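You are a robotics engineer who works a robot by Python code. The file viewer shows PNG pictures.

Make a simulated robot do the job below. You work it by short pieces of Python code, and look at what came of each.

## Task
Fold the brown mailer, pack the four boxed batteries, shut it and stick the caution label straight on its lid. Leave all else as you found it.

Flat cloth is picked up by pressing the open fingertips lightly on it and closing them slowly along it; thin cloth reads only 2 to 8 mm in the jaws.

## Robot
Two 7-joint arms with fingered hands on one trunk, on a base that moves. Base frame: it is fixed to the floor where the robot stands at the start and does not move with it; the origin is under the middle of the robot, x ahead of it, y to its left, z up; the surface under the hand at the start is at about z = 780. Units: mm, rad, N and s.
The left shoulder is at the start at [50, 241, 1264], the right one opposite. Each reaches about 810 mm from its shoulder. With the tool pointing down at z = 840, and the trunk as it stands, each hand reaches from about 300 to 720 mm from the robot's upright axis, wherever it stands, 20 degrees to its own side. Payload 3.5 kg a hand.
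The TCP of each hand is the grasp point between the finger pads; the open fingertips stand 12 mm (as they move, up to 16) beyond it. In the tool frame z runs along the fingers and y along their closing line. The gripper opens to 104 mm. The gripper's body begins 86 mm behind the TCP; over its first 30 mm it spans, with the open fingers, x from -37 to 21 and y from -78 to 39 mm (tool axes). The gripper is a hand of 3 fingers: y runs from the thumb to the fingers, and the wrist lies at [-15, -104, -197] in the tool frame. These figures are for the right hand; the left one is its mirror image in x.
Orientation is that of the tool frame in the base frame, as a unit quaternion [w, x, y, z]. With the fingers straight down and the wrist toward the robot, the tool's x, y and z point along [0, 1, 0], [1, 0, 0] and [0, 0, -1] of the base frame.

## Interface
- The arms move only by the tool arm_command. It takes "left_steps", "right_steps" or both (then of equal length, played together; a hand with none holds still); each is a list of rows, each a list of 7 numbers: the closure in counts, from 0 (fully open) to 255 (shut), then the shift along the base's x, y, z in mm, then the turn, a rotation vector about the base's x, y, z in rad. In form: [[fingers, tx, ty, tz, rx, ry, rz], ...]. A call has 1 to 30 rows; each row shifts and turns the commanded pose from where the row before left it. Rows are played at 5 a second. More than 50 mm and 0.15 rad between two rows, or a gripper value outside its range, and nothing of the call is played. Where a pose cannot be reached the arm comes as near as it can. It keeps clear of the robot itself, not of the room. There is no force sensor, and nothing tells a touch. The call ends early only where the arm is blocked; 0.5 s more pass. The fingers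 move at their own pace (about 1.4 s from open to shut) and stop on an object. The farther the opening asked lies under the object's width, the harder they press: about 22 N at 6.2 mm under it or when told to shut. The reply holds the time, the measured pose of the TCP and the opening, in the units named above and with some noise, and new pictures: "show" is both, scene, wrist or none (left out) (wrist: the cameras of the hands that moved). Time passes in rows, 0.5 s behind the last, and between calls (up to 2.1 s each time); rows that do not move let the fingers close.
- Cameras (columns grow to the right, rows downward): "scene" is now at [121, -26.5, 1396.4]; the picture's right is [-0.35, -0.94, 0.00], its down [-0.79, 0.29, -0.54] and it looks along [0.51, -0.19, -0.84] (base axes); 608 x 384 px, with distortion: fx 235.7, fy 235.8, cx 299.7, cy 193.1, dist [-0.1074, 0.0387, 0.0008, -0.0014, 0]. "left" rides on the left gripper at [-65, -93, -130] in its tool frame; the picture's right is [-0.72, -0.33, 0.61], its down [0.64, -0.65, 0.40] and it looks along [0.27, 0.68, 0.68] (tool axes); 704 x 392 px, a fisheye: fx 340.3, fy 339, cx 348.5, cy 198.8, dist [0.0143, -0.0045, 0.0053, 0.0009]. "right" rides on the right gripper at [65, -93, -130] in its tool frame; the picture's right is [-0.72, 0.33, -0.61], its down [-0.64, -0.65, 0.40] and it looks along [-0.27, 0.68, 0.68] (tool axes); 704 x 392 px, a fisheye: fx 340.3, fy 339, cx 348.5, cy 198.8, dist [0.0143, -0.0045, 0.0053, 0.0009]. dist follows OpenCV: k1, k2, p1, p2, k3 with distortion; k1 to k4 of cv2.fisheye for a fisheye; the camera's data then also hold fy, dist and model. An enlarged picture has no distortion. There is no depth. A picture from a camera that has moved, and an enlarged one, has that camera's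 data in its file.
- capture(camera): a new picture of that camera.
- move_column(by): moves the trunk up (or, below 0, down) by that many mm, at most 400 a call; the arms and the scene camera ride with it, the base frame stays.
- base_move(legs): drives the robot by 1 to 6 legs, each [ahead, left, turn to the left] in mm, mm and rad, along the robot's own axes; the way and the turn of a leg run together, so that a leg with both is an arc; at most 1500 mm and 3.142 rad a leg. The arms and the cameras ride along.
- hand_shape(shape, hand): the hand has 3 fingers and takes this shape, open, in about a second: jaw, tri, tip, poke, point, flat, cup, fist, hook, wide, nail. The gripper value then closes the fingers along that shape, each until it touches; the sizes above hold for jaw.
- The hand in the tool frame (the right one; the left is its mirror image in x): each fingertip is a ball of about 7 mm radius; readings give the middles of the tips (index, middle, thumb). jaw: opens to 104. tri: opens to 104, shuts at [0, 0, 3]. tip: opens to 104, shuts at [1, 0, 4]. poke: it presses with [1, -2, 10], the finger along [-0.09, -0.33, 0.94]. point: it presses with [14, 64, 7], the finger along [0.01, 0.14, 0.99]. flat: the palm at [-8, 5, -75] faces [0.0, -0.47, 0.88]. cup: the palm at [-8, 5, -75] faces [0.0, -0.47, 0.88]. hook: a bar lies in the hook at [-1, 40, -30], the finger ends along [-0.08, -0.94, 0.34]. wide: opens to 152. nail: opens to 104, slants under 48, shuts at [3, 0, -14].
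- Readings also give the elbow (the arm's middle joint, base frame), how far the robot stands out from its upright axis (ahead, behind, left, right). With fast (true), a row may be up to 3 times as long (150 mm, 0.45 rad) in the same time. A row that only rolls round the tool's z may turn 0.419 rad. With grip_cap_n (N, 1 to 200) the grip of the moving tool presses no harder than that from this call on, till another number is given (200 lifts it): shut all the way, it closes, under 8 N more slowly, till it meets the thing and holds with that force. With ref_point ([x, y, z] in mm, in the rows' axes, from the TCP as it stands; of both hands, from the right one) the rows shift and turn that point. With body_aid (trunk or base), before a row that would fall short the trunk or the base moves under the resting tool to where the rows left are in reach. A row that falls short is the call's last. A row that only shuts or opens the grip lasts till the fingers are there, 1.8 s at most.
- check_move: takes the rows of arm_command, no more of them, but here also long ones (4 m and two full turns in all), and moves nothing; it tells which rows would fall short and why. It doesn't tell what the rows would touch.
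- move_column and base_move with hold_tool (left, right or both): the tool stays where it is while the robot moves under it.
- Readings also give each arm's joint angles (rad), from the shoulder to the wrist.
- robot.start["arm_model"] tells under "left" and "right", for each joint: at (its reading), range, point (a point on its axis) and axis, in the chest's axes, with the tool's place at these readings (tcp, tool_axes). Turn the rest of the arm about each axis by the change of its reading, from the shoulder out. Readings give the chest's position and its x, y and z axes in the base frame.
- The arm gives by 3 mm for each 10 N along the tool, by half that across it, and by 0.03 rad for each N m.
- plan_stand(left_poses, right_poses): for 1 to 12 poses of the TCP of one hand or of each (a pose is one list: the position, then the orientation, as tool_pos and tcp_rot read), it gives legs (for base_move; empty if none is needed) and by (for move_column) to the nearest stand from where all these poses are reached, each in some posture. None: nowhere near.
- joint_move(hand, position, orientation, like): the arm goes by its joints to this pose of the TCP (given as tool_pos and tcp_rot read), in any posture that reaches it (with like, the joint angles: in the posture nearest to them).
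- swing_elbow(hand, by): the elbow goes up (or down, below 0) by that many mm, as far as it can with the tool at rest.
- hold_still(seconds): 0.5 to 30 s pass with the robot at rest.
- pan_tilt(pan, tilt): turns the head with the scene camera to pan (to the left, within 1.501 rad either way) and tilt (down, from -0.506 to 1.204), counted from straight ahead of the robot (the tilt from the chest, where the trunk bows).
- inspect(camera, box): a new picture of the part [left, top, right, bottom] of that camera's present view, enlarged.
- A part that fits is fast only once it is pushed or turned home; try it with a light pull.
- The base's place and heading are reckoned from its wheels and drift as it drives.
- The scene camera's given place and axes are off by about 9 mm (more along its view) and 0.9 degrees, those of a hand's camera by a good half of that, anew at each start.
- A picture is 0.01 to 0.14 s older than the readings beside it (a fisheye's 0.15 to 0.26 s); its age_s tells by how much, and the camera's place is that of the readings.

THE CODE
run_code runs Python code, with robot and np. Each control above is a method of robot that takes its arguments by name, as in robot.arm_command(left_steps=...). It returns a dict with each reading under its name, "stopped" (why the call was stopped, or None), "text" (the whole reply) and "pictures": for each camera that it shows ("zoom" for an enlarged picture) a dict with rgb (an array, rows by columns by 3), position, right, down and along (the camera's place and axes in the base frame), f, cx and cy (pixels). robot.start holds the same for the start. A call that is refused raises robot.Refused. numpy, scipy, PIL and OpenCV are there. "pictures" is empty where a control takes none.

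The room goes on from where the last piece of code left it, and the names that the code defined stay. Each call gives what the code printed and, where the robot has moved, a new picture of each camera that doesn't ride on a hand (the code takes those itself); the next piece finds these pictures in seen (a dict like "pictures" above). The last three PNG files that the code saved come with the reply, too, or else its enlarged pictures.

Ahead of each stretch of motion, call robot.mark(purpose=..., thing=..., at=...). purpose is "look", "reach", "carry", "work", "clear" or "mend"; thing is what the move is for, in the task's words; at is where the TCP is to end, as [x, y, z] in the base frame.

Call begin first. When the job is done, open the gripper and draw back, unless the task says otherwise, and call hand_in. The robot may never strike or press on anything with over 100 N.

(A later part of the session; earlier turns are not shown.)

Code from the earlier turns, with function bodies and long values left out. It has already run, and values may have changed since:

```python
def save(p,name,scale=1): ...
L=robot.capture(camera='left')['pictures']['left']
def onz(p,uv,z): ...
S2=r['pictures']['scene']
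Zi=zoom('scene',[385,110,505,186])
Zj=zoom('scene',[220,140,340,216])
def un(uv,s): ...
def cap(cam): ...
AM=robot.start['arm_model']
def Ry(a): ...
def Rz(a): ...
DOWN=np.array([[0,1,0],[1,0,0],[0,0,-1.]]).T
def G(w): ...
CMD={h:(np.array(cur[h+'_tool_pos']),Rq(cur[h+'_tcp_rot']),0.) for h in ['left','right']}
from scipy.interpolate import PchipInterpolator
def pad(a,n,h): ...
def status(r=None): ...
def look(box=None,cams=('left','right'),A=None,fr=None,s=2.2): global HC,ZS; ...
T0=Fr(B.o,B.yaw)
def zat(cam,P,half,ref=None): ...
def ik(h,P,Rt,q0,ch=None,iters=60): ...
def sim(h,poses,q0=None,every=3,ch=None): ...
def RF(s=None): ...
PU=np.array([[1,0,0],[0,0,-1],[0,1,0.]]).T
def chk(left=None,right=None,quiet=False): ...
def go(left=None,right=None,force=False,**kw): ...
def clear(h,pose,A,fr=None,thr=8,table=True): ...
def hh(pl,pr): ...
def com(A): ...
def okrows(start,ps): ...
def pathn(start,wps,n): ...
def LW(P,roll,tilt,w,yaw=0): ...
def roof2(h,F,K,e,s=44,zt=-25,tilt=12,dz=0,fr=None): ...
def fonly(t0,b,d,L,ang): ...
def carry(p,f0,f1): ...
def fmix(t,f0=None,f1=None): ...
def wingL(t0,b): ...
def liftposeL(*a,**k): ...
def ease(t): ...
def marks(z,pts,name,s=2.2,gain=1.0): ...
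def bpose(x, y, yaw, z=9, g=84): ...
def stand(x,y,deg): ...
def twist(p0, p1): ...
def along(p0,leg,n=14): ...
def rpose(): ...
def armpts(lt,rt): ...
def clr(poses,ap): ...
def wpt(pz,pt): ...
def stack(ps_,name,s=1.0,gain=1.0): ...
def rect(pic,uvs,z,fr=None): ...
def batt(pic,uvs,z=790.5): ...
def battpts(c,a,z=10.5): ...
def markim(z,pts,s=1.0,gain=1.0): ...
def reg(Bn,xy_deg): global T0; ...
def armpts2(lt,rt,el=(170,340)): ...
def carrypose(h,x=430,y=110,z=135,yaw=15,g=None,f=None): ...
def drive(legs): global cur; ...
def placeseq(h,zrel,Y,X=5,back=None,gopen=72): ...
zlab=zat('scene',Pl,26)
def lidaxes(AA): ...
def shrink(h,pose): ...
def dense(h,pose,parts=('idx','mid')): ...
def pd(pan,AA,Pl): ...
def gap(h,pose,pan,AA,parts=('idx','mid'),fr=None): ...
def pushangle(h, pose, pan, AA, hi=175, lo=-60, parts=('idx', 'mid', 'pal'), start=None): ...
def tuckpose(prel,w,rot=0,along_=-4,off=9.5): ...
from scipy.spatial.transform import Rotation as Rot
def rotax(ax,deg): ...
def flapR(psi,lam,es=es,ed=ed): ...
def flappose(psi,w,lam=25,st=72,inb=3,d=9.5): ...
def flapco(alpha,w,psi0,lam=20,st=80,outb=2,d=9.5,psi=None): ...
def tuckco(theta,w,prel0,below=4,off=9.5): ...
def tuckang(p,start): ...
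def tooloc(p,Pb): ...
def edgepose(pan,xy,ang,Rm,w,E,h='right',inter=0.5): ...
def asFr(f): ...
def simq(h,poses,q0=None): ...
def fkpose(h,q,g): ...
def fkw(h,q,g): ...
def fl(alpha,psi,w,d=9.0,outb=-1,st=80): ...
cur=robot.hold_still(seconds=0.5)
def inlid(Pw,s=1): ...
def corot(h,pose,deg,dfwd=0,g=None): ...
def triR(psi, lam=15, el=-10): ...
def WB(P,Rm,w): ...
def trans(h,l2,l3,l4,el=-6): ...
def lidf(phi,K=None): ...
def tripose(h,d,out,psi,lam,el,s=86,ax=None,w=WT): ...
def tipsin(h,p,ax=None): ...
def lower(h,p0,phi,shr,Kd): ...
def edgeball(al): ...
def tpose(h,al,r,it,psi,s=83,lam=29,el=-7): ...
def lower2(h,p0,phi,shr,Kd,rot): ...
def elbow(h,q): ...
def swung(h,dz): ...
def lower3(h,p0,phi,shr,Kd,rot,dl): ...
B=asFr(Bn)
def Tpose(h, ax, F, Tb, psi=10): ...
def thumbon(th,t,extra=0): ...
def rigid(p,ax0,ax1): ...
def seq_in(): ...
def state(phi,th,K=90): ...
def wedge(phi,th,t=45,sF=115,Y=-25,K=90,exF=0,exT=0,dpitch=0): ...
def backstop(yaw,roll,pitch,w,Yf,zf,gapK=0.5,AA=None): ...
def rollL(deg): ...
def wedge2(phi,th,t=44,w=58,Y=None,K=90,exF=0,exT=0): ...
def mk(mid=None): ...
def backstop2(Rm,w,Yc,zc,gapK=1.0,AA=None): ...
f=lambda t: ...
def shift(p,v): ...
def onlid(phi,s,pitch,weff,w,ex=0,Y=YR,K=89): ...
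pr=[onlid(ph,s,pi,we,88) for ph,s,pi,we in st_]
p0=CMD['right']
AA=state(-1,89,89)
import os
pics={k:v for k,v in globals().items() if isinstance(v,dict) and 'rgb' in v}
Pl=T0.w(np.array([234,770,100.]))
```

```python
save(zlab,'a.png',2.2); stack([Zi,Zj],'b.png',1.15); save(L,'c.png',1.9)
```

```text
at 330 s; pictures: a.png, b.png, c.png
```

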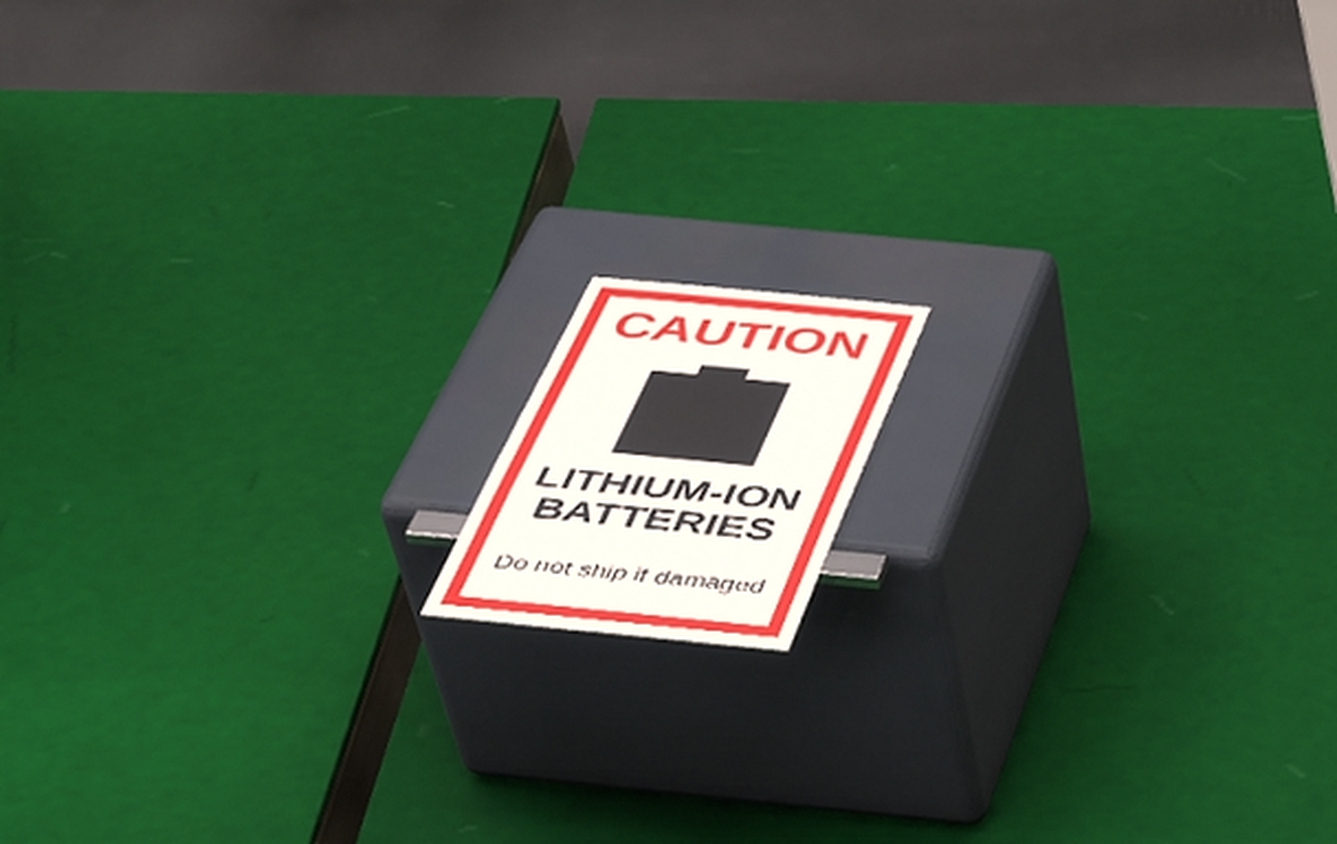

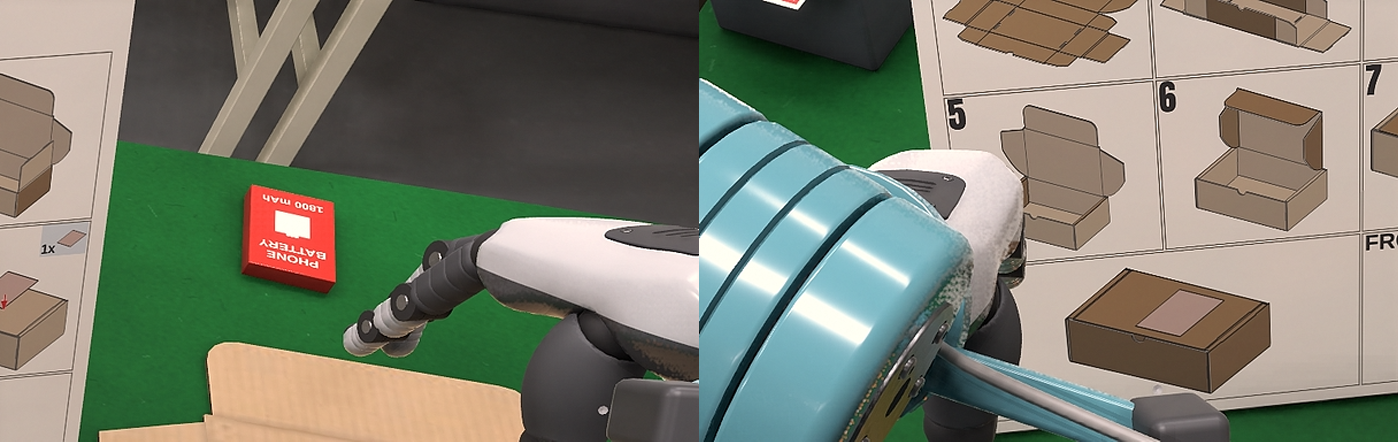

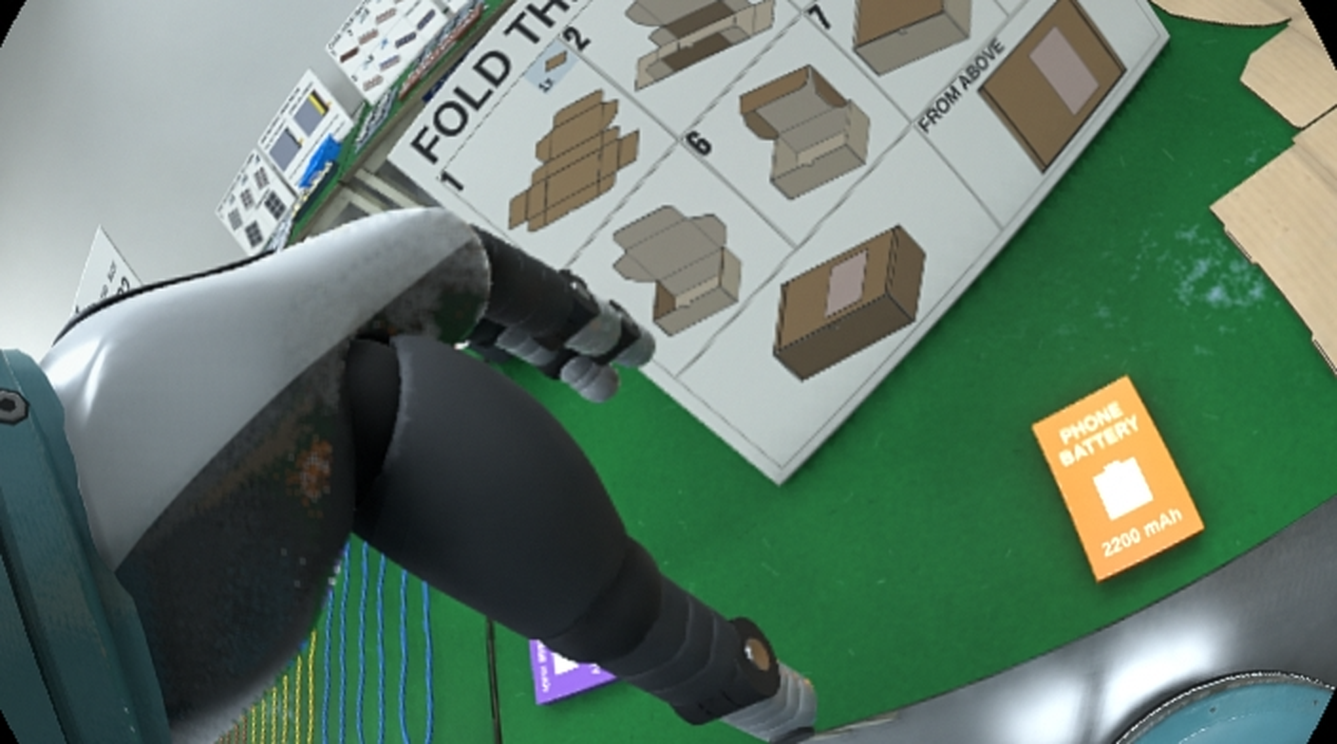

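```python
print(np.round(AM['left']['range'],2))
s=2.2
bl=onz(zlab,un((470,772),s),780); br=onz(zlab,un((982,820),s),780); bb=onz(zlab,un((1091,528),s),780)
print('bottom',T0.l(bl).round(0),T0.l(br).round(0),T0.l(bb).round(0))
for h_ in (80,90,100):
    print(h_,'block',[T0.l(onz(zlab,un(u,s),780+h_)).round(0)[:2].tolist() for u in [(383,505),(938,556),(1056,256),(545,208)]])
    Lc=np.array([T0.l(onz(zlab,un(u,s),780+h_)) for u in [(593,277),(931,308),(790,651),(420,613)]])
    print('  label',Lc.round(0)[:,:2].tolist(),np.linalg.norm(Lc-np.roll(Lc,-1,0),axis=1).round(1),'yaw',np.degrees(np.arctan2(*(Lc[0]+Lc[1]-Lc[2]-Lc[3])[[1,0]])).round(1))
    print('  bar',[T0.l(onz(zlab,un(u,s),780+h_)).round(0)[:2].tolist() for u in [(407,531),(880,574),(415,511),(888,555)]])
def TU(alpha,yaw=0): return Rz(yaw)@Ry(alpha)@np.array([[0,0,1.],[-1,0,0],[0,-1,0]])
print(TU(20).round(2),np.linalg.det(TU(0)))
f=RF()
rng=np.random.default_rng(0); lim=np.array(AM['left']['range'])
def sols(P,Rm,n=40,h='left'):
    out=[]
    for i in range(n):
        q0=np.array([rng.uniform(-0.3,1.3),rng.uniform(0,1),rng.uniform(-1.2,0.5),rng.uniform(1,2.3),rng.uniform(-2.8,2.8),rng.uniform(-1.5,1.5),rng.uniform(-2.8,2.8)])
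        q,e=ik(h,P,Rm,q0)
        if e<2e-3: out.append(q)
    return sorted(out,key=lambda q:(q[5]>0,q[2]))
for nm,P,Rm in [('pick',f.w([707,210,875]),f.R@TU(0,-7)),('carry',f.w([480,150,930]),f.R@TU(20,-20)),('place',f.w([461,60,893]),f.R@TU(19,0))]:
    print(nm); 
    for q in sols(P,Rm)[::3]: print('  ',q.round(2))
```

```text
[[-1.15  2.97]
 [-0.4   2.57]
 [-2.57  2.57]
 [ 0.03  2.51]
 [-2.86  2.86]
 [-2.01  2.01]
 [-3.    3.  ]]
bottom [333. 854.   0.] [318. 738.   0.] [419. 722.   0.]
80 block [[323.0, 850.0], [308.0, 735.0], [410.0, 720.0], [427.0, 835.0]]
  label [[402.0, 820.0], [391.0, 745.0], [278.0, 761.0], [289.0, 836.0]] [ 75.6 113.6  76.1 113.3] yaw -7.9
  bar [[315.0, 844.0], [302.0, 746.0], [321.0, 843.0], [308.0, 745.0]]
90 block [[310.0, 845.0], [295.0, 732.0], [395.0, 718.0], [412.0, 830.0]]
  label [[387.0, 816.0], [376.0, 742.0], [266.0, 757.0], [277.0, 831.0]] [ 74.  111.2  74.5 110.9] yaw -7.9
  bar [[302.0, 839.0], [289.0, 743.0], [308.0, 838.0], [295.0, 742.0]]
100 block [[297.0, 840.0], [282.0, 729.0], [380.0, 715.0], [397.0, 825.0]]
  label [[372.0, 811.0], [362.0, 739.0], [254.0, 754.0], [265.0, 826.0]] [ 72.4 108.8  72.9 108.5] yaw -7.9
  bar [[289.0, 833.0], [277.0, 740.0], [295.0, 833.0], [283.0, 739.0]]
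[[ 0.   -0.34  0.94]
 [-1.    0.    0.  ]
 [ 0.   -0.94 -0.34]] 1.0
pick
   [ 1.78  0.33 -2.57  1.33  0.16 -0.51 -0.85]
   [ 0.94  0.52 -1.02  1.34  0.29 -0.76 -2.32]
   [ 0.78  0.4  -0.7   1.33  0.24 -0.82 -2.59]
   [ 0.65  0.16 -0.3   1.34  0.15 -0.87 -2.97]
   [ 0.62 -0.06  0.01  1.33  0.06 -0.9   3.  ]
   [ 0.62 -0.09  0.04  1.33  0.05 -0.9   2.97]
   [ 0.65 -0.25  0.27  1.33 -0.03 -0.9   2.73]
   [ 0.71 -0.4   0.51  1.33 -0.1  -0.89  2.51]
   [ 0.97  0.53 -1.08  1.34 -2.84  0.75  0.87]
carry
   [ 2.21  0.51 -2.57  2.3   0.58 -0.77 -1.23]
   [ 1.11  0.87 -1.29  2.3   0.67 -1.37 -2.11]
   [ 0.72  0.71 -0.84  2.3   0.58 -1.57 -2.38]
   [ 0.25 -0.32 -0.05  2.3  -0.13 -1.87  2.72]
   [ 0.24 -0.4  -0.    2.3  -0.19 -1.86  2.63]
   [ 1.97  0.73 -2.27  2.3  -2.46  0.95  1.59]
   [ 0.92  0.82 -1.08  2.3  -2.51  1.46  0.92]
   [ 0.69  0.7  -0.81  2.3  -2.57  1.58  0.74]
   [-0.98  2.57  0.64  2.3  -2.52  0.81  1.82]
place
   [ 1.58  0.3  -1.95  2.1   0.68 -1.49 -1.16]
   [ 1.07  0.37 -1.45  2.1   0.39 -1.76 -1.61]
   [ 0.76  0.28 -1.15  2.1   0.15 -1.84 -1.94]
   [ 0.64  0.22 -1.03  2.1   0.04 -1.86 -2.08]
   [ 0.11 -0.33 -0.53  2.1  -0.55 -1.63 -2.89]
   [ 1.02  0.36 -1.4   2.1  -2.79  1.78  1.48]
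   [ 0.92  0.34 -1.31  2.1  -2.86  1.81  1.38]
   [ 0.92  0.34 -1.31  2.1  -2.86  1.81  1.38]
   [ 0.07 -0.4  -0.49  2.1   2.54  1.59  0.18]
at 330 s; pictures: none, as the robot has not moved
```

```python
def family(h,P,Rm,q0):
    # sweep the elbow by fixing q3 seeds
    out=[]
    for q3 in (-1.2,-0.9,-0.6,-0.3,0.0):
        q=np.array(q0,float)
        for k in range(25):
            q[2]=q3; q,e=ik(h,P,Rm,q,iters=8)
        out.append((q.round(2).tolist(),round(e,3)))
    return out
print('right now',cur['left_elbow'] if 'left_elbow' in cur else [k for k in cur])
for nm,P,Rm in [('pick yaw-33 off 350',f.w([660,350,855]),f.R@TU(0,-33)),('pick yaw-33 off 220',f.w([700,220,855]),f.R@TU(0,-33)),('pick yaw-53 off 300',f.w([680,300,855]),f.R@TU(0,-53)),
   ('place yaw-25 off 250',f.w([480,250,895]),f.R@Ry(20)@TU(0,-25)),('place yaw-45 off 200',f.w([480,200,895]),f.R@Ry(21)@TU(0,-45))]:
    print(nm)
    for o_ in family('left',P,Rm,[0.7,0.3,-0.5,1.5,0.6,-1.2,2.6]): print('   ',o_)
for nm,P,Rm in [('pick yaw-8 off 200',f.w([700,200,855]),f.R@TU(0,-8)),('pick yaw-8 off 100',f.w([690,100,855]),f.R@TU(0,-8)),('place 0 off 0',f.w([500,0,895]),f.R@TU(19,0)),('place 0 off 100',f.w([520,100,895]),f.R@TU(19,0))]:
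    print(nm)
    for o_ in family('left',P,Rm,[0.7,0.3,-0.7,1.5,0.2,-1.2,-2.3]): print('   ',o_)
```

```text
right now [180.6, -348.8, 1006.0]
pick yaw-33 off 350
    ([0.99, 0.92, -1.2, 1.13, 2.08, -0.44, 2.15], np.float64(0.001))
    ([0.84, 0.87, -0.9, 1.13, 1.82, -0.55, 2.24], np.float64(0.001))
    ([0.72, 0.77, -0.6, 1.13, 1.59, -0.68, 2.27], np.float64(0.001))
    ([0.63, 0.64, -0.3, 1.13, 1.37, -0.84, 2.25], np.float64(0.001))
    ([0.6, 0.47, 0.0, 1.13, 1.14, -1.01, 2.18], np.float64(0.001))
pick yaw-33 off 220
    ([1.05, 0.66, -1.2, 1.13, 1.41, -0.4, 2.8], np.float64(0.001))
    ([0.9, 0.59, -0.9, 1.13, 1.26, -0.54, 2.73], np.float64(0.001))
    ([0.79, 0.49, -0.6, 1.13, 1.11, -0.68, 2.63], np.float64(0.001))
    ([0.71, 0.34, -0.3, 1.13, 0.95, -0.83, 2.49], np.float64(0.001))
    ([0.69, 0.17, 0.0, 1.13, 0.76, -0.97, 2.34], np.float64(0.001))
pick yaw-53 off 300
    ([1.15, 0.62, -1.2, 0.55, 2.33, -0.93, 1.58], np.float64(0.001))
    ([1.08, 0.58, -0.9, 0.55, 2.04, -0.99, 1.63], np.float64(0.001))
    ([1.02, 0.53, -0.6, 0.55, 1.76, -1.07, 1.66], np.float64(0.001))
    ([0.99, 0.46, -0.3, 0.55, 1.48, -1.15, 1.67], np.float64(0.001))
    ([0.97, 0.38, 0.0, 0.55, 1.19, -1.23, 1.65], np.float64(0.001))
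place yaw-25 off 250
    ([0.15, 0.65, -0.08, 2.2, 0.82, -1.41, 3.0], np.float64(0.324))
    ([0.16, 0.43, 0.05, 2.2, 0.73, -1.58, 3.0], np.float64(0.125))
    ([0.16, 0.36, 0.09, 2.19, 0.7, -1.63, 3.0], np.float64(0.051))
    ([0.17, 0.33, 0.1, 2.19, 0.68, -1.65, 3.0], np.float64(0.02))
    ([0.17, 0.32, 0.11, 2.19, 0.67, -1.66, 3.0], np.float64(0.004))
place yaw-45 off 200
    ([0.85, 1.18, -1.07, 2.04, 1.4, -0.76, 3.0], np.float64(0.178))
    ([0.59, 1.09, -0.74, 2.04, 1.34, -0.9, 3.0], np.float64(0.139))
    ([0.39, 0.93, -0.44, 2.04, 1.27, -1.1, 3.0], np.float64(0.075))
    ([0.31, 0.78, -0.26, 2.04, 1.19, -1.27, 3.0], np.float64(0.009))
    ([0.25, 0.45, 0.0, 2.04, 1.02, -1.59, 2.85], np.float64(0.0))
pick yaw-8 off 200
    ([1.0, 0.54, -1.2, 1.31, 0.26, -0.7, -2.16], np.float64(0.001))
    ([0.84, 0.46, -0.9, 1.31, 0.24, -0.74, -2.41], np.float64(0.001))
    ([0.71, 0.32, -0.6, 1.31, 0.2, -0.78, -2.69], np.float64(0.001))
    ([0.62, 0.14, -0.3, 1.31, 0.14, -0.82, -2.99], np.float64(0.001))
    ([0.61, 0.13, -0.28, 1.31, 0.13, -0.82, -3.0], np.float64(0.005))
pick yaw-8 off 100
    ([0.99, 0.31, -1.2, 1.26, 0.11, -0.85, -2.07], np.float64(0.001))
    ([0.83, 0.22, -0.9, 1.26, 0.03, -0.87, -2.33], np.float64(0.001))
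    ([0.7, 0.08, -0.6, 1.26, -0.06, -0.86, -2.6], np.float64(0.001))
    ([0.61, -0.11, -0.3, 1.26, -0.16, -0.84, -2.89], np.float64(0.001))
    ([0.59, -0.18, -0.19, 1.26, -0.19, -0.82, -3.0], np.float64(0.004))
place 0 off 0
    ([0.89, 0.1, -1.2, 1.81, 0.2, -1.77, -1.91], np.float64(0.001))
    ([0.6, -0.06, -0.9, 1.81, -0.14, -1.78, -2.27], np.float64(0.0))
    ([0.32, -0.36, -0.61, 1.81, -0.52, -1.64, -2.69], np.float64(0.0))
    ([0.28, -0.4, -0.57, 1.81, -0.57, -1.61, -2.75], np.float64(0.032))
    ([0.27, -0.4, -0.56, 1.81, -0.58, -1.6, -2.76], np.float64(0.071))
place 0 off 100
    ([0.95, 0.44, -1.2, 1.99, 0.37, -1.65, -1.9], np.float64(0.001))
    ([0.7, 0.3, -0.9, 1.99, 0.16, -1.73, -2.19], np.float64(0.001))
    ([0.46, 0.05, -0.6, 1.99, -0.12, -1.73, -2.56], np.float64(0.0))
    ([0.27, -0.33, -0.32, 1.99, -0.43, -1.61, -3.0], np.float64(0.001))
    ([0.27, -0.33, -0.31, 1.99, -0.43, -1.61, -3.0], np.float64(0.008))
at 330 s; pictures: none, as the robot has not moved
```

```python
p0=CMD['right']; pL=CMD['left']
pr=[shift(p0,[-1,0,12]),shift(p0,[-6,-6,42])]
pl=[shift(pL,[6,2,2]),shift(pL,[16,16,26])]
robot.mark(purpose='clear',thing='shut mailer',at=[float(x) for x in pr[-1][0]])
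go(pl,pr)
AA=state(0,89,89)
look([150,70,450,290],cams=('right',),A=AA,fr=B)
```

```text
left B [126.5   0.5  70.8] err [1.  0.5 0.8] rot [ 0.3 -0.2  0.1] open 38.4 q [ 1.03  0.19 -0.85  1.11  0.82 -1.2   1.79]
   tips [[145.3, 9.3, 53.4], [130.6, 14.6, 47.3], [112.4, -15.8, 87.0]]
right B [-84.8 -29.  115.4] err [ 0.8 -1.  -1. ] rot [ 0.2 -0.2 -0.4] open 85.6 q [ 1.18  0.28 -1.6   2.18  0.18 -1.9   1.67]
   tips [[-34.7, -22.6, 121.9], [-33.8, -40.1, 122.1], [-134.4, -28.4, 101.6]]
at 331 s; pictures: scene, a.png, b.png
```

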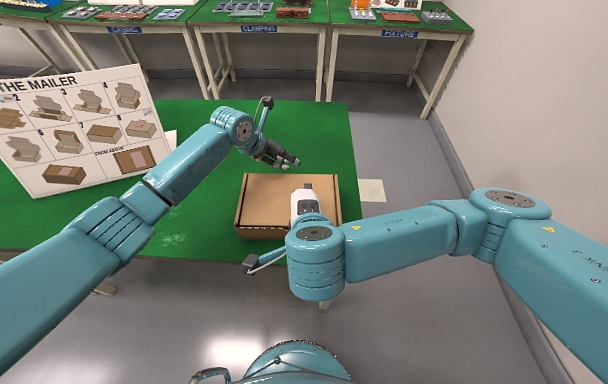

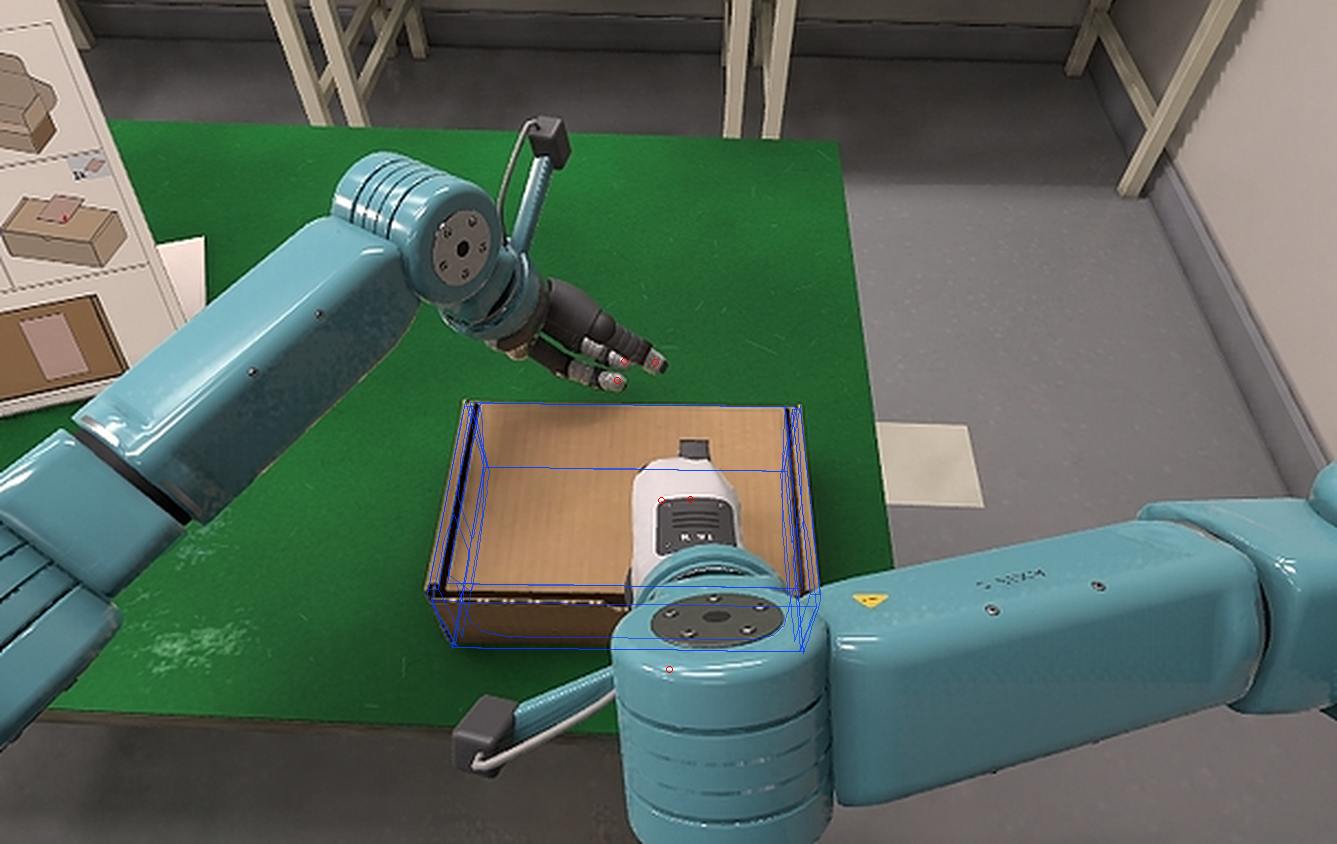

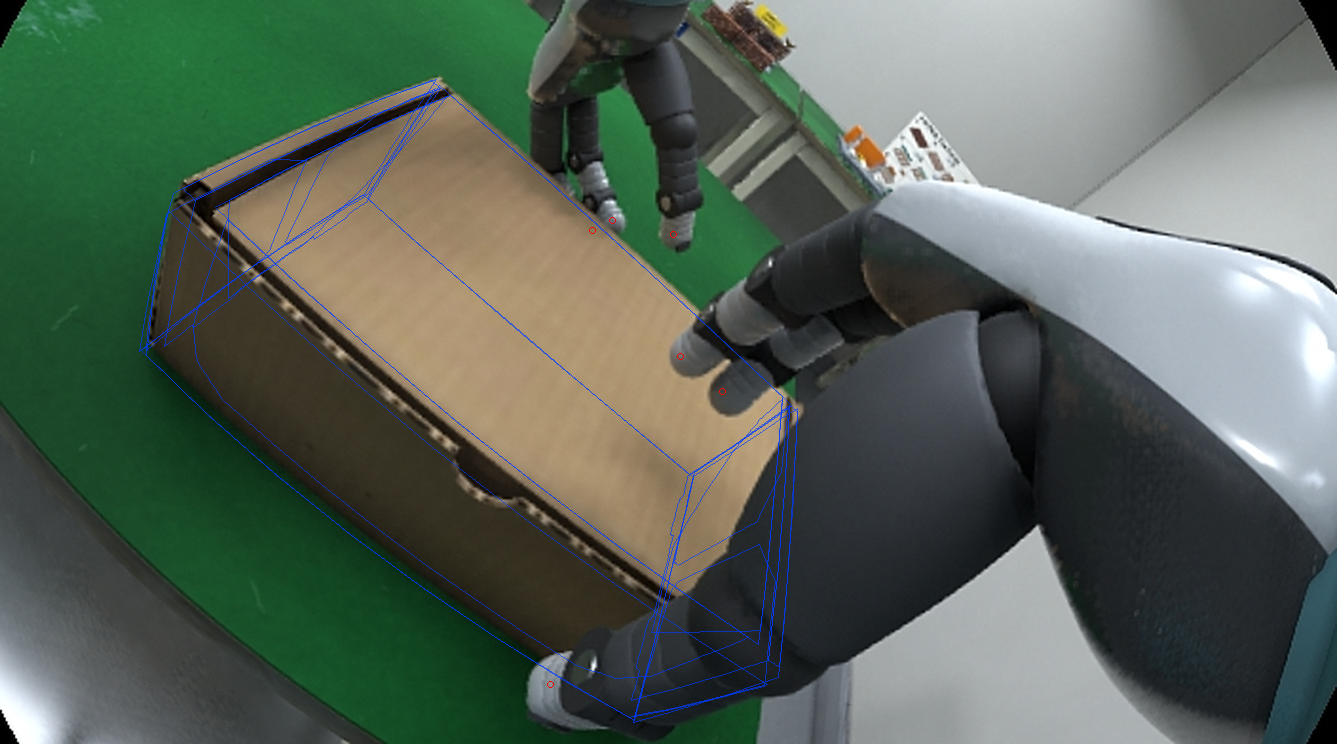

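```python
f=RF()
Ashut=state(-2,91,90)
pCL=(f.w([480,235,780+112]),f.R@TU(14,-8),G(40))
qa=np.array(cur['left_joint angles']); qb,e=ik('left',pCL[0],pCL[1],[0.8,0.6,-0.9,2.2,0.5,-1.4,-2.3]); print(qb.round(2),e)
N_=30
ori=[fkw('left',qa+(qb-qa)*t,0) for t in np.linspace(0,1,201)]
ang=np.r_[0,np.cumsum([Rot.from_matrix(b[1]@a[1].T).magnitude() for a,b in zip(ori[:-1],ori[1:])])]; print('total',ang[-1])
for t in range(0,201,20): print(t,B.l(ori[t][0]).round(0),(B.R.T@ori[t][1])[:,2].round(2),(B.R.T@ori[t][1])[:,1].round(2))
print('direct',Rot.from_matrix(pCL[1]@CMD['left'][1].T).magnitude())
```

```text
[ 0.52  0.96 -0.84  2.31  0.37 -1.29 -2.17] 8.535057870495023e-05
total 4.570503391104472
0 [126.   0.  71.] [ 0.02 -0.81 -0.59] [ 0.52  0.51 -0.68]
20 [104.  28.  58.] [-0.13 -0.66 -0.74] [ 0.79  0.38 -0.48]
40 [82. 60. 45.] [-0.21 -0.43 -0.88] [ 0.95  0.13 -0.29]
60 [64. 97. 36.] [-0.19 -0.15 -0.97] [ 0.97 -0.18 -0.16]
80 [ 49. 134.  31.] [-0.07  0.13 -0.99] [ 0.86 -0.49 -0.12]
100 [ 38. 169.  33.] [ 0.13  0.35 -0.93] [ 0.65 -0.74 -0.19]
120 [ 30. 198.  41.] [ 0.37  0.48 -0.79] [ 0.38 -0.86 -0.34]
140 [ 22. 218.  56.] [ 0.62  0.49 -0.62] [ 0.1  -0.83 -0.55]
160 [ 14. 227.  74.] [ 0.82  0.37 -0.44] [-0.12 -0.64 -0.76]
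180 [  0. 225.  94.] [ 0.94  0.15 -0.31] [-0.25 -0.33 -0.91]
200 [-20. 215. 112.] [ 0.96 -0.12 -0.24] [-0.24  0.03 -0.97]
direct 1.7557027517629669
at 331 s; pictures: none, as the robot has not moved
```

```python
tend=np.interp(0.88,np.linspace(0,1,201),ang)
nrow=int(np.ceil(tend/0.146)); print(nrow)
ts_=np.interp(np.linspace(0,tend,nrow+1)[1:],ang,np.linspace(0,1,201))
Pk=np.array([B.l(CMD['left'][0]),[122,50,115],[95,115,140],[55,170,140],[15,205,125],[-15,215,112]])
fP=PchipInterpolator([0,0.14,0.34,0.56,0.8,1],Pk)
pl=[(B.w(fP((i+1)/nrow)),fkw('left',qa+(qb-qa)*t,0)[1],G(38)) for i,t in enumerate(ts_)]
print(okrows(CMD['left'],pl))
pCR=(f.w([440,-175,780+150]),f.R@Rz(15)@Ry(-18)@DOWN,CMD['right'][2])
pr=pathn(CMD['right'],[pCR],10)
prp=pad(list(pr),len(pl),'right')
for i,(p,(q,e)) in enumerate(zip(pl,simq('left',pl))):
    if i%3==0 or i==len(pl)-1: print(i,B.l(p[0]).round(0),q.round(2),round(e,3),clear('left',p,Ashut,B,thr=20),hh(p,prp[i])[0])
sim('right',pr); print([clear('right',p,Ashut,B,thr=15) for p in pr])
chk(pl,pr)
```

```text
28
True
0 [125.  13.  84.] [ 1.06  0.23 -0.86  1.16  0.85 -1.23  1.67] 0.0 [] 130
3 [122.  51. 116.] [ 1.14  0.33 -0.92  1.24  0.91 -1.27  1.29] 0.0 [] 160
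6 [110.  87. 133.] [ 1.2   0.44 -0.97  1.35  0.96 -1.29  0.93] 0.0 [] 216
9 [ 92. 120. 140.] [ 1.23  0.54 -1.04  1.48  0.97 -1.29  0.59] 0.0 [] 258
12 [ 73. 149. 140.] [ 1.25  0.64 -1.12  1.64  0.96 -1.28  0.28] 0.0 [] 279
15 [ 53. 172. 140.] [ 1.27  0.73 -1.21  1.8   0.92 -1.27 -0.02] 0.0 [] 284
18 [ 35. 191. 135.] [ 1.29  0.82 -1.31  1.95  0.85 -1.25 -0.31] 0.0 [] 287
21 [ 17. 204. 126.] [ 1.3   0.89 -1.42  2.08  0.74 -1.22 -0.6 ] 0.0 [] 293
24 [  1. 211. 119.] [ 1.31  0.95 -1.55  2.19  0.62 -1.2  -0.9 ] 0.0 [] 300
27 [-15. 215. 112.] [ 1.32  1.01 -1.68  2.27  0.48 -1.17 -1.21] 0.0 [] 303
0 [ 1.19  0.35 -1.6   2.23  0.19 -1.85  1.64] err 0.000 reach 308
3 [ 1.23  0.59 -1.61  2.36  0.18 -1.69  1.58] err 0.000 reach 274
6 [ 1.27  0.85 -1.62  2.45  0.17 -1.45  1.5 ] err 0.000 reach 252
9 [ 1.3   1.11 -1.62  2.47  0.19 -1.14  1.4 ] err 0.000 reach 247
[[], [], [], [], [], [], [], [], [], []]
28 rows: ['every row is in reach']
at 331 s; pictures: scene
```

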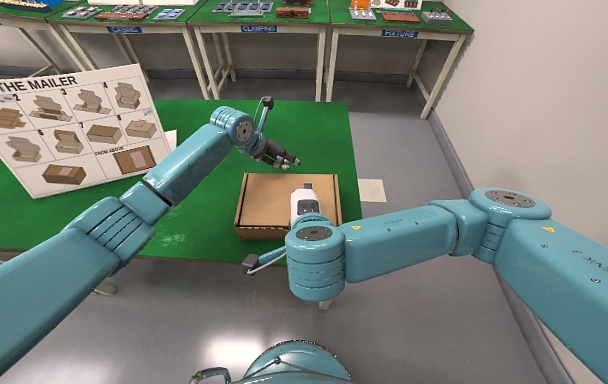

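```python
pCR=(f.w([450,-175,780+140]),f.R@Rz(15)@Ry(-8)@DOWN,CMD['right'][2])
pr=pathn(CMD['right'],[pCR],8)
robot.mark(purpose='reach',thing='caution label',at=[float(x) for x in pl[-1][0]])
go(pl,pr)
print(rpose(), {k:cur[k] for k in cur if 'elbow' in k or 'stands out' in k})
look([150,70,450,290],cams=(),A=Ashut,fr=B)
```

```text
left B [-15.1 215.5 111.8] err [-0.1  0.5 -0.2] rot [ 0.1  0.1 -0.1] open 38.4 q [ 1.32  1.01 -1.68  2.27  0.48 -1.17 -1.22]
   tips [[-19.6, 210.9, 85.5], [-15.3, 196.1, 92.1], [-5.9, 226.7, 134.6]]
right B [ -45. -195.  140.] err [-0.1 -0.   0. ] rot [-0.  -0.4 -0.5] open 85.7 q [ 1.3   1.04 -1.5   2.35  0.49 -1.18  1.23]
   tips [[1.9, -175.3, 143.0], [7.5, -192.0, 143.3], [-93.7, -208.0, 129.6]]
(-460.7270811508002, -214.75787729690566, 1.6107326449237398) {'left_elbow': [149.1, -131.3, 1119.3], 'right_elbow': [-23.4, -1082.7, 1127.4], 'stands out': [523.0, 240.0, 544.0, 548.0]}
at 337 s; pictures: scene, a.png
```

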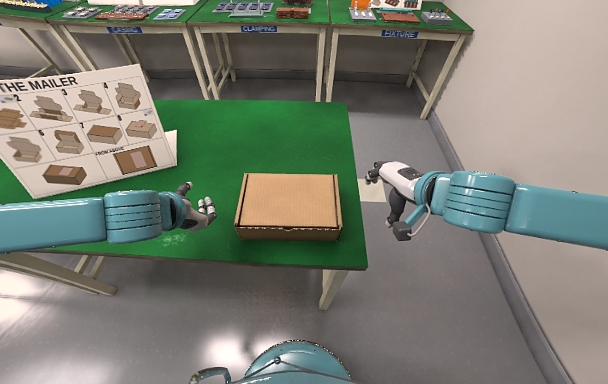

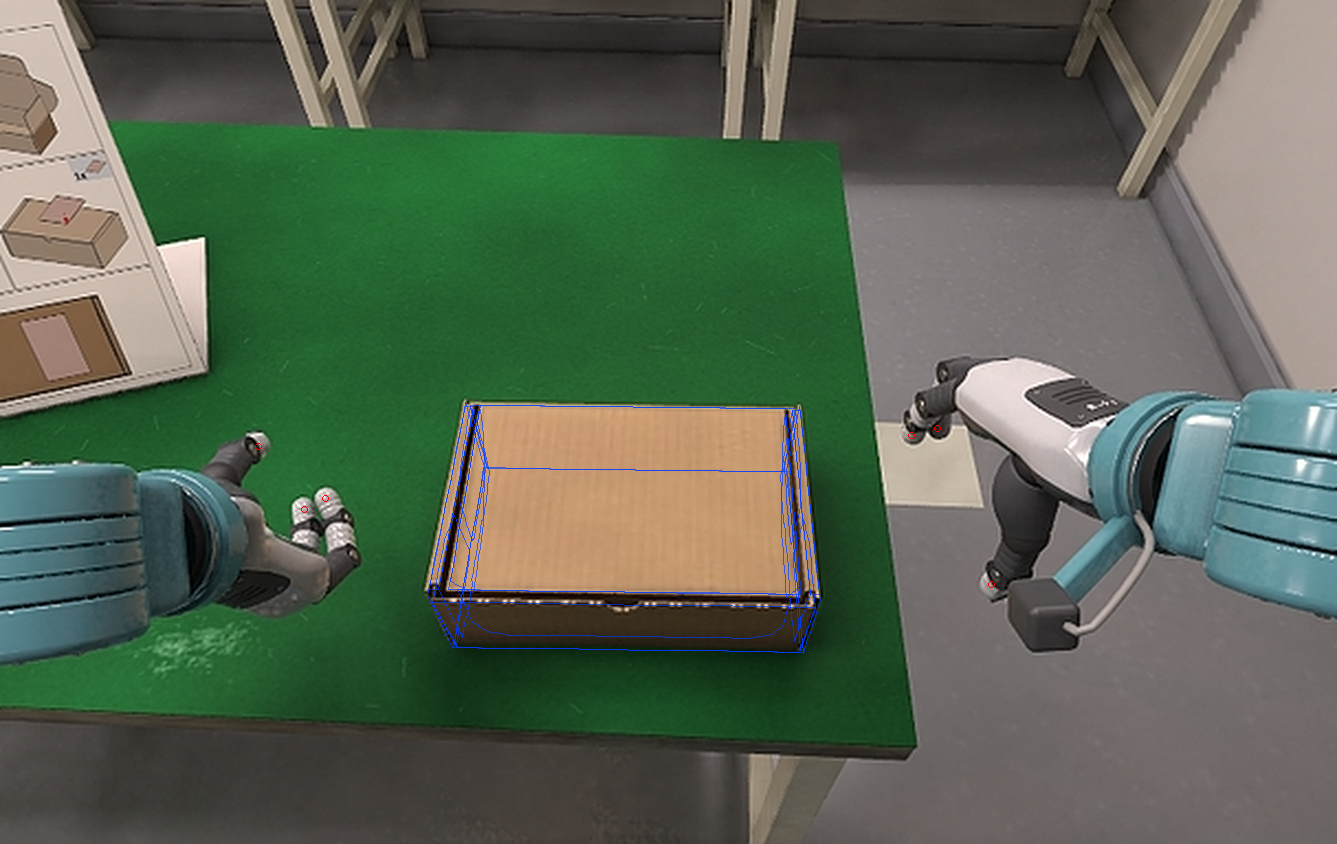

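```python
S=cap('scene')
for uv in [(430,117),(520,330),(560,382)]: print('wall foot',T0.l(onz(S,np.array(uv,float),0)).round(0))
ZB0=zat('scene',B.w(np.array([0,0,60.])),40); save(ZB0,'a.png',2.2)
save(S2,'b.png',2); save(cap('left'),'c.png',1.9)
```

```text
wall foot [ 1626. -1428.  -780.]
wall foot [ -167. -1366.  -780.]
wall foot [ -356. -1421.  -780.]
at 337 s; pictures: a.png, b.png, c.png
```

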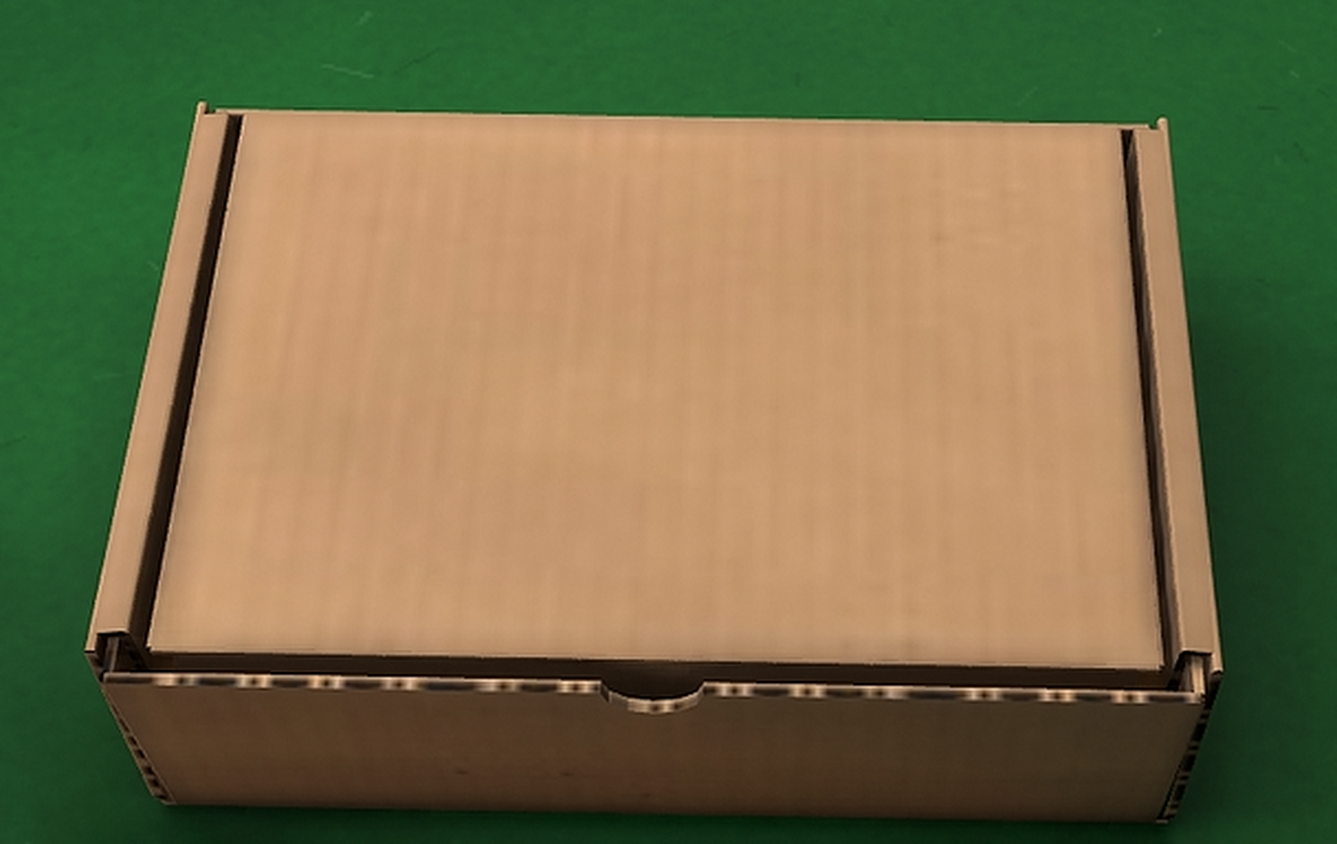

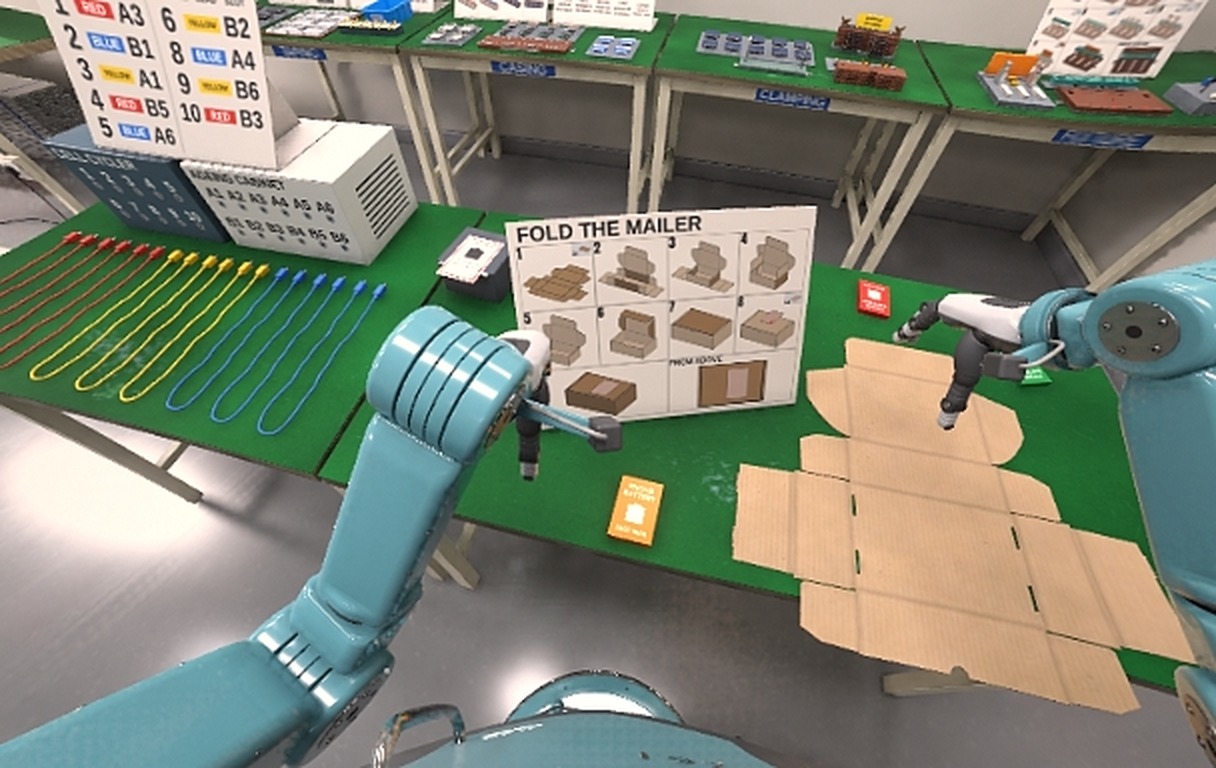

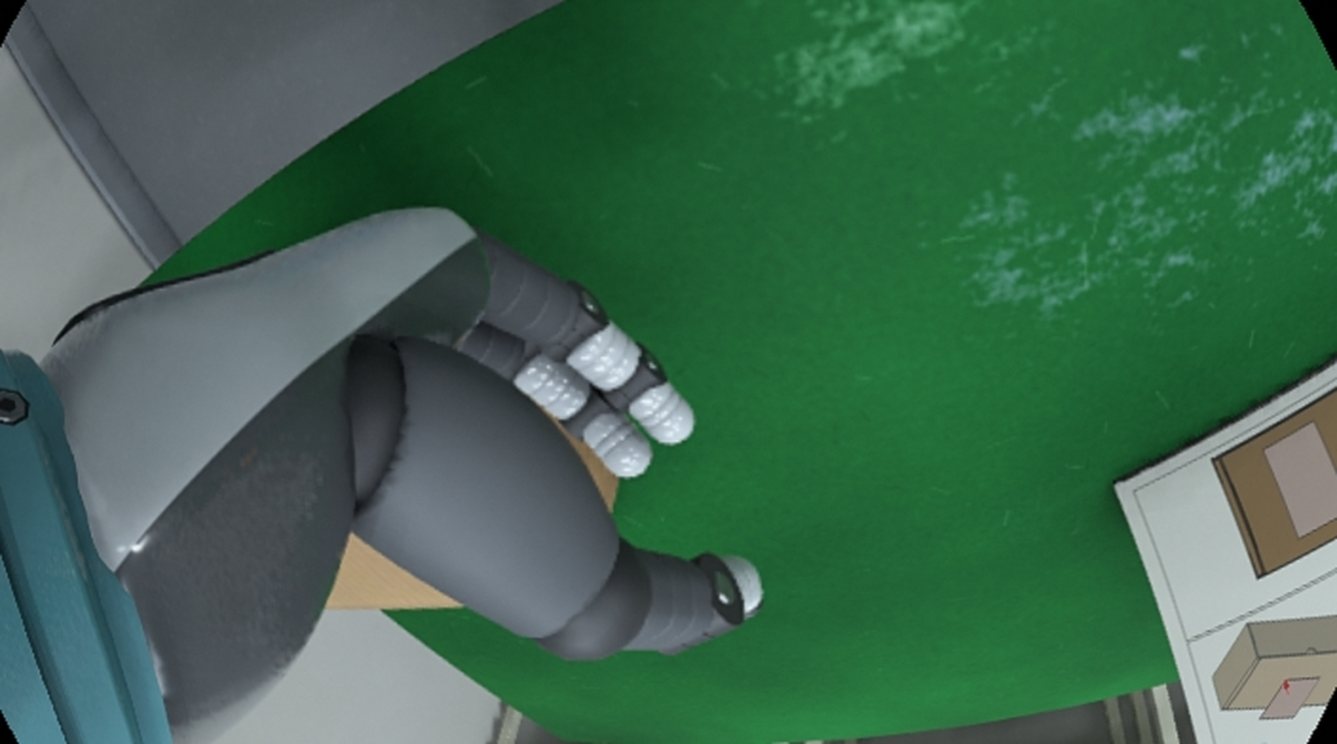

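```python
tgt=(-515,555,0.0)
leg=twist(rpose(),tgt); print(leg)
robot.mark(purpose='reach',thing='caution label',at=[float(x) for x in T0.w(np.array([185,780,75.]))])
drive([leg])
status()
S=cap('scene')
Z1=zat('scene',T0.w(np.array([240,775,60.])),32,ref=S); save(Z1,'a.png',2.2); HL=cap('left'); save(HL,'b.png',1.9)
```

```text
[-43.44940135745308, 770.4700566331486, -0.02811258802327599]
[-516.3  551.8   -0.4]
left B [-47.4 966.  112.5] err [0. 0. 0.] rot [0. 0. 0.] open 38.4 q [ 1.32  1.01 -1.68  2.27  0.48 -1.17 -1.21]
   tips [[-51.9, 961.5, 86.2], [-48.1, 946.6, 92.8], [-37.8, 976.9, 135.3]]
right B [-87.5 556.5 139.4] err [0. 0. 0.] rot [0. 0. 0.] open 85.7 q [ 1.3   1.04 -1.5   2.35  0.49 -1.18  1.23]
   tips [[-40.1, 574.9, 142.5], [-35.0, 558.2, 142.7], [-136.6, 544.9, 129.0]]
at 342 s; pictures: scene, a.png, b.png
```

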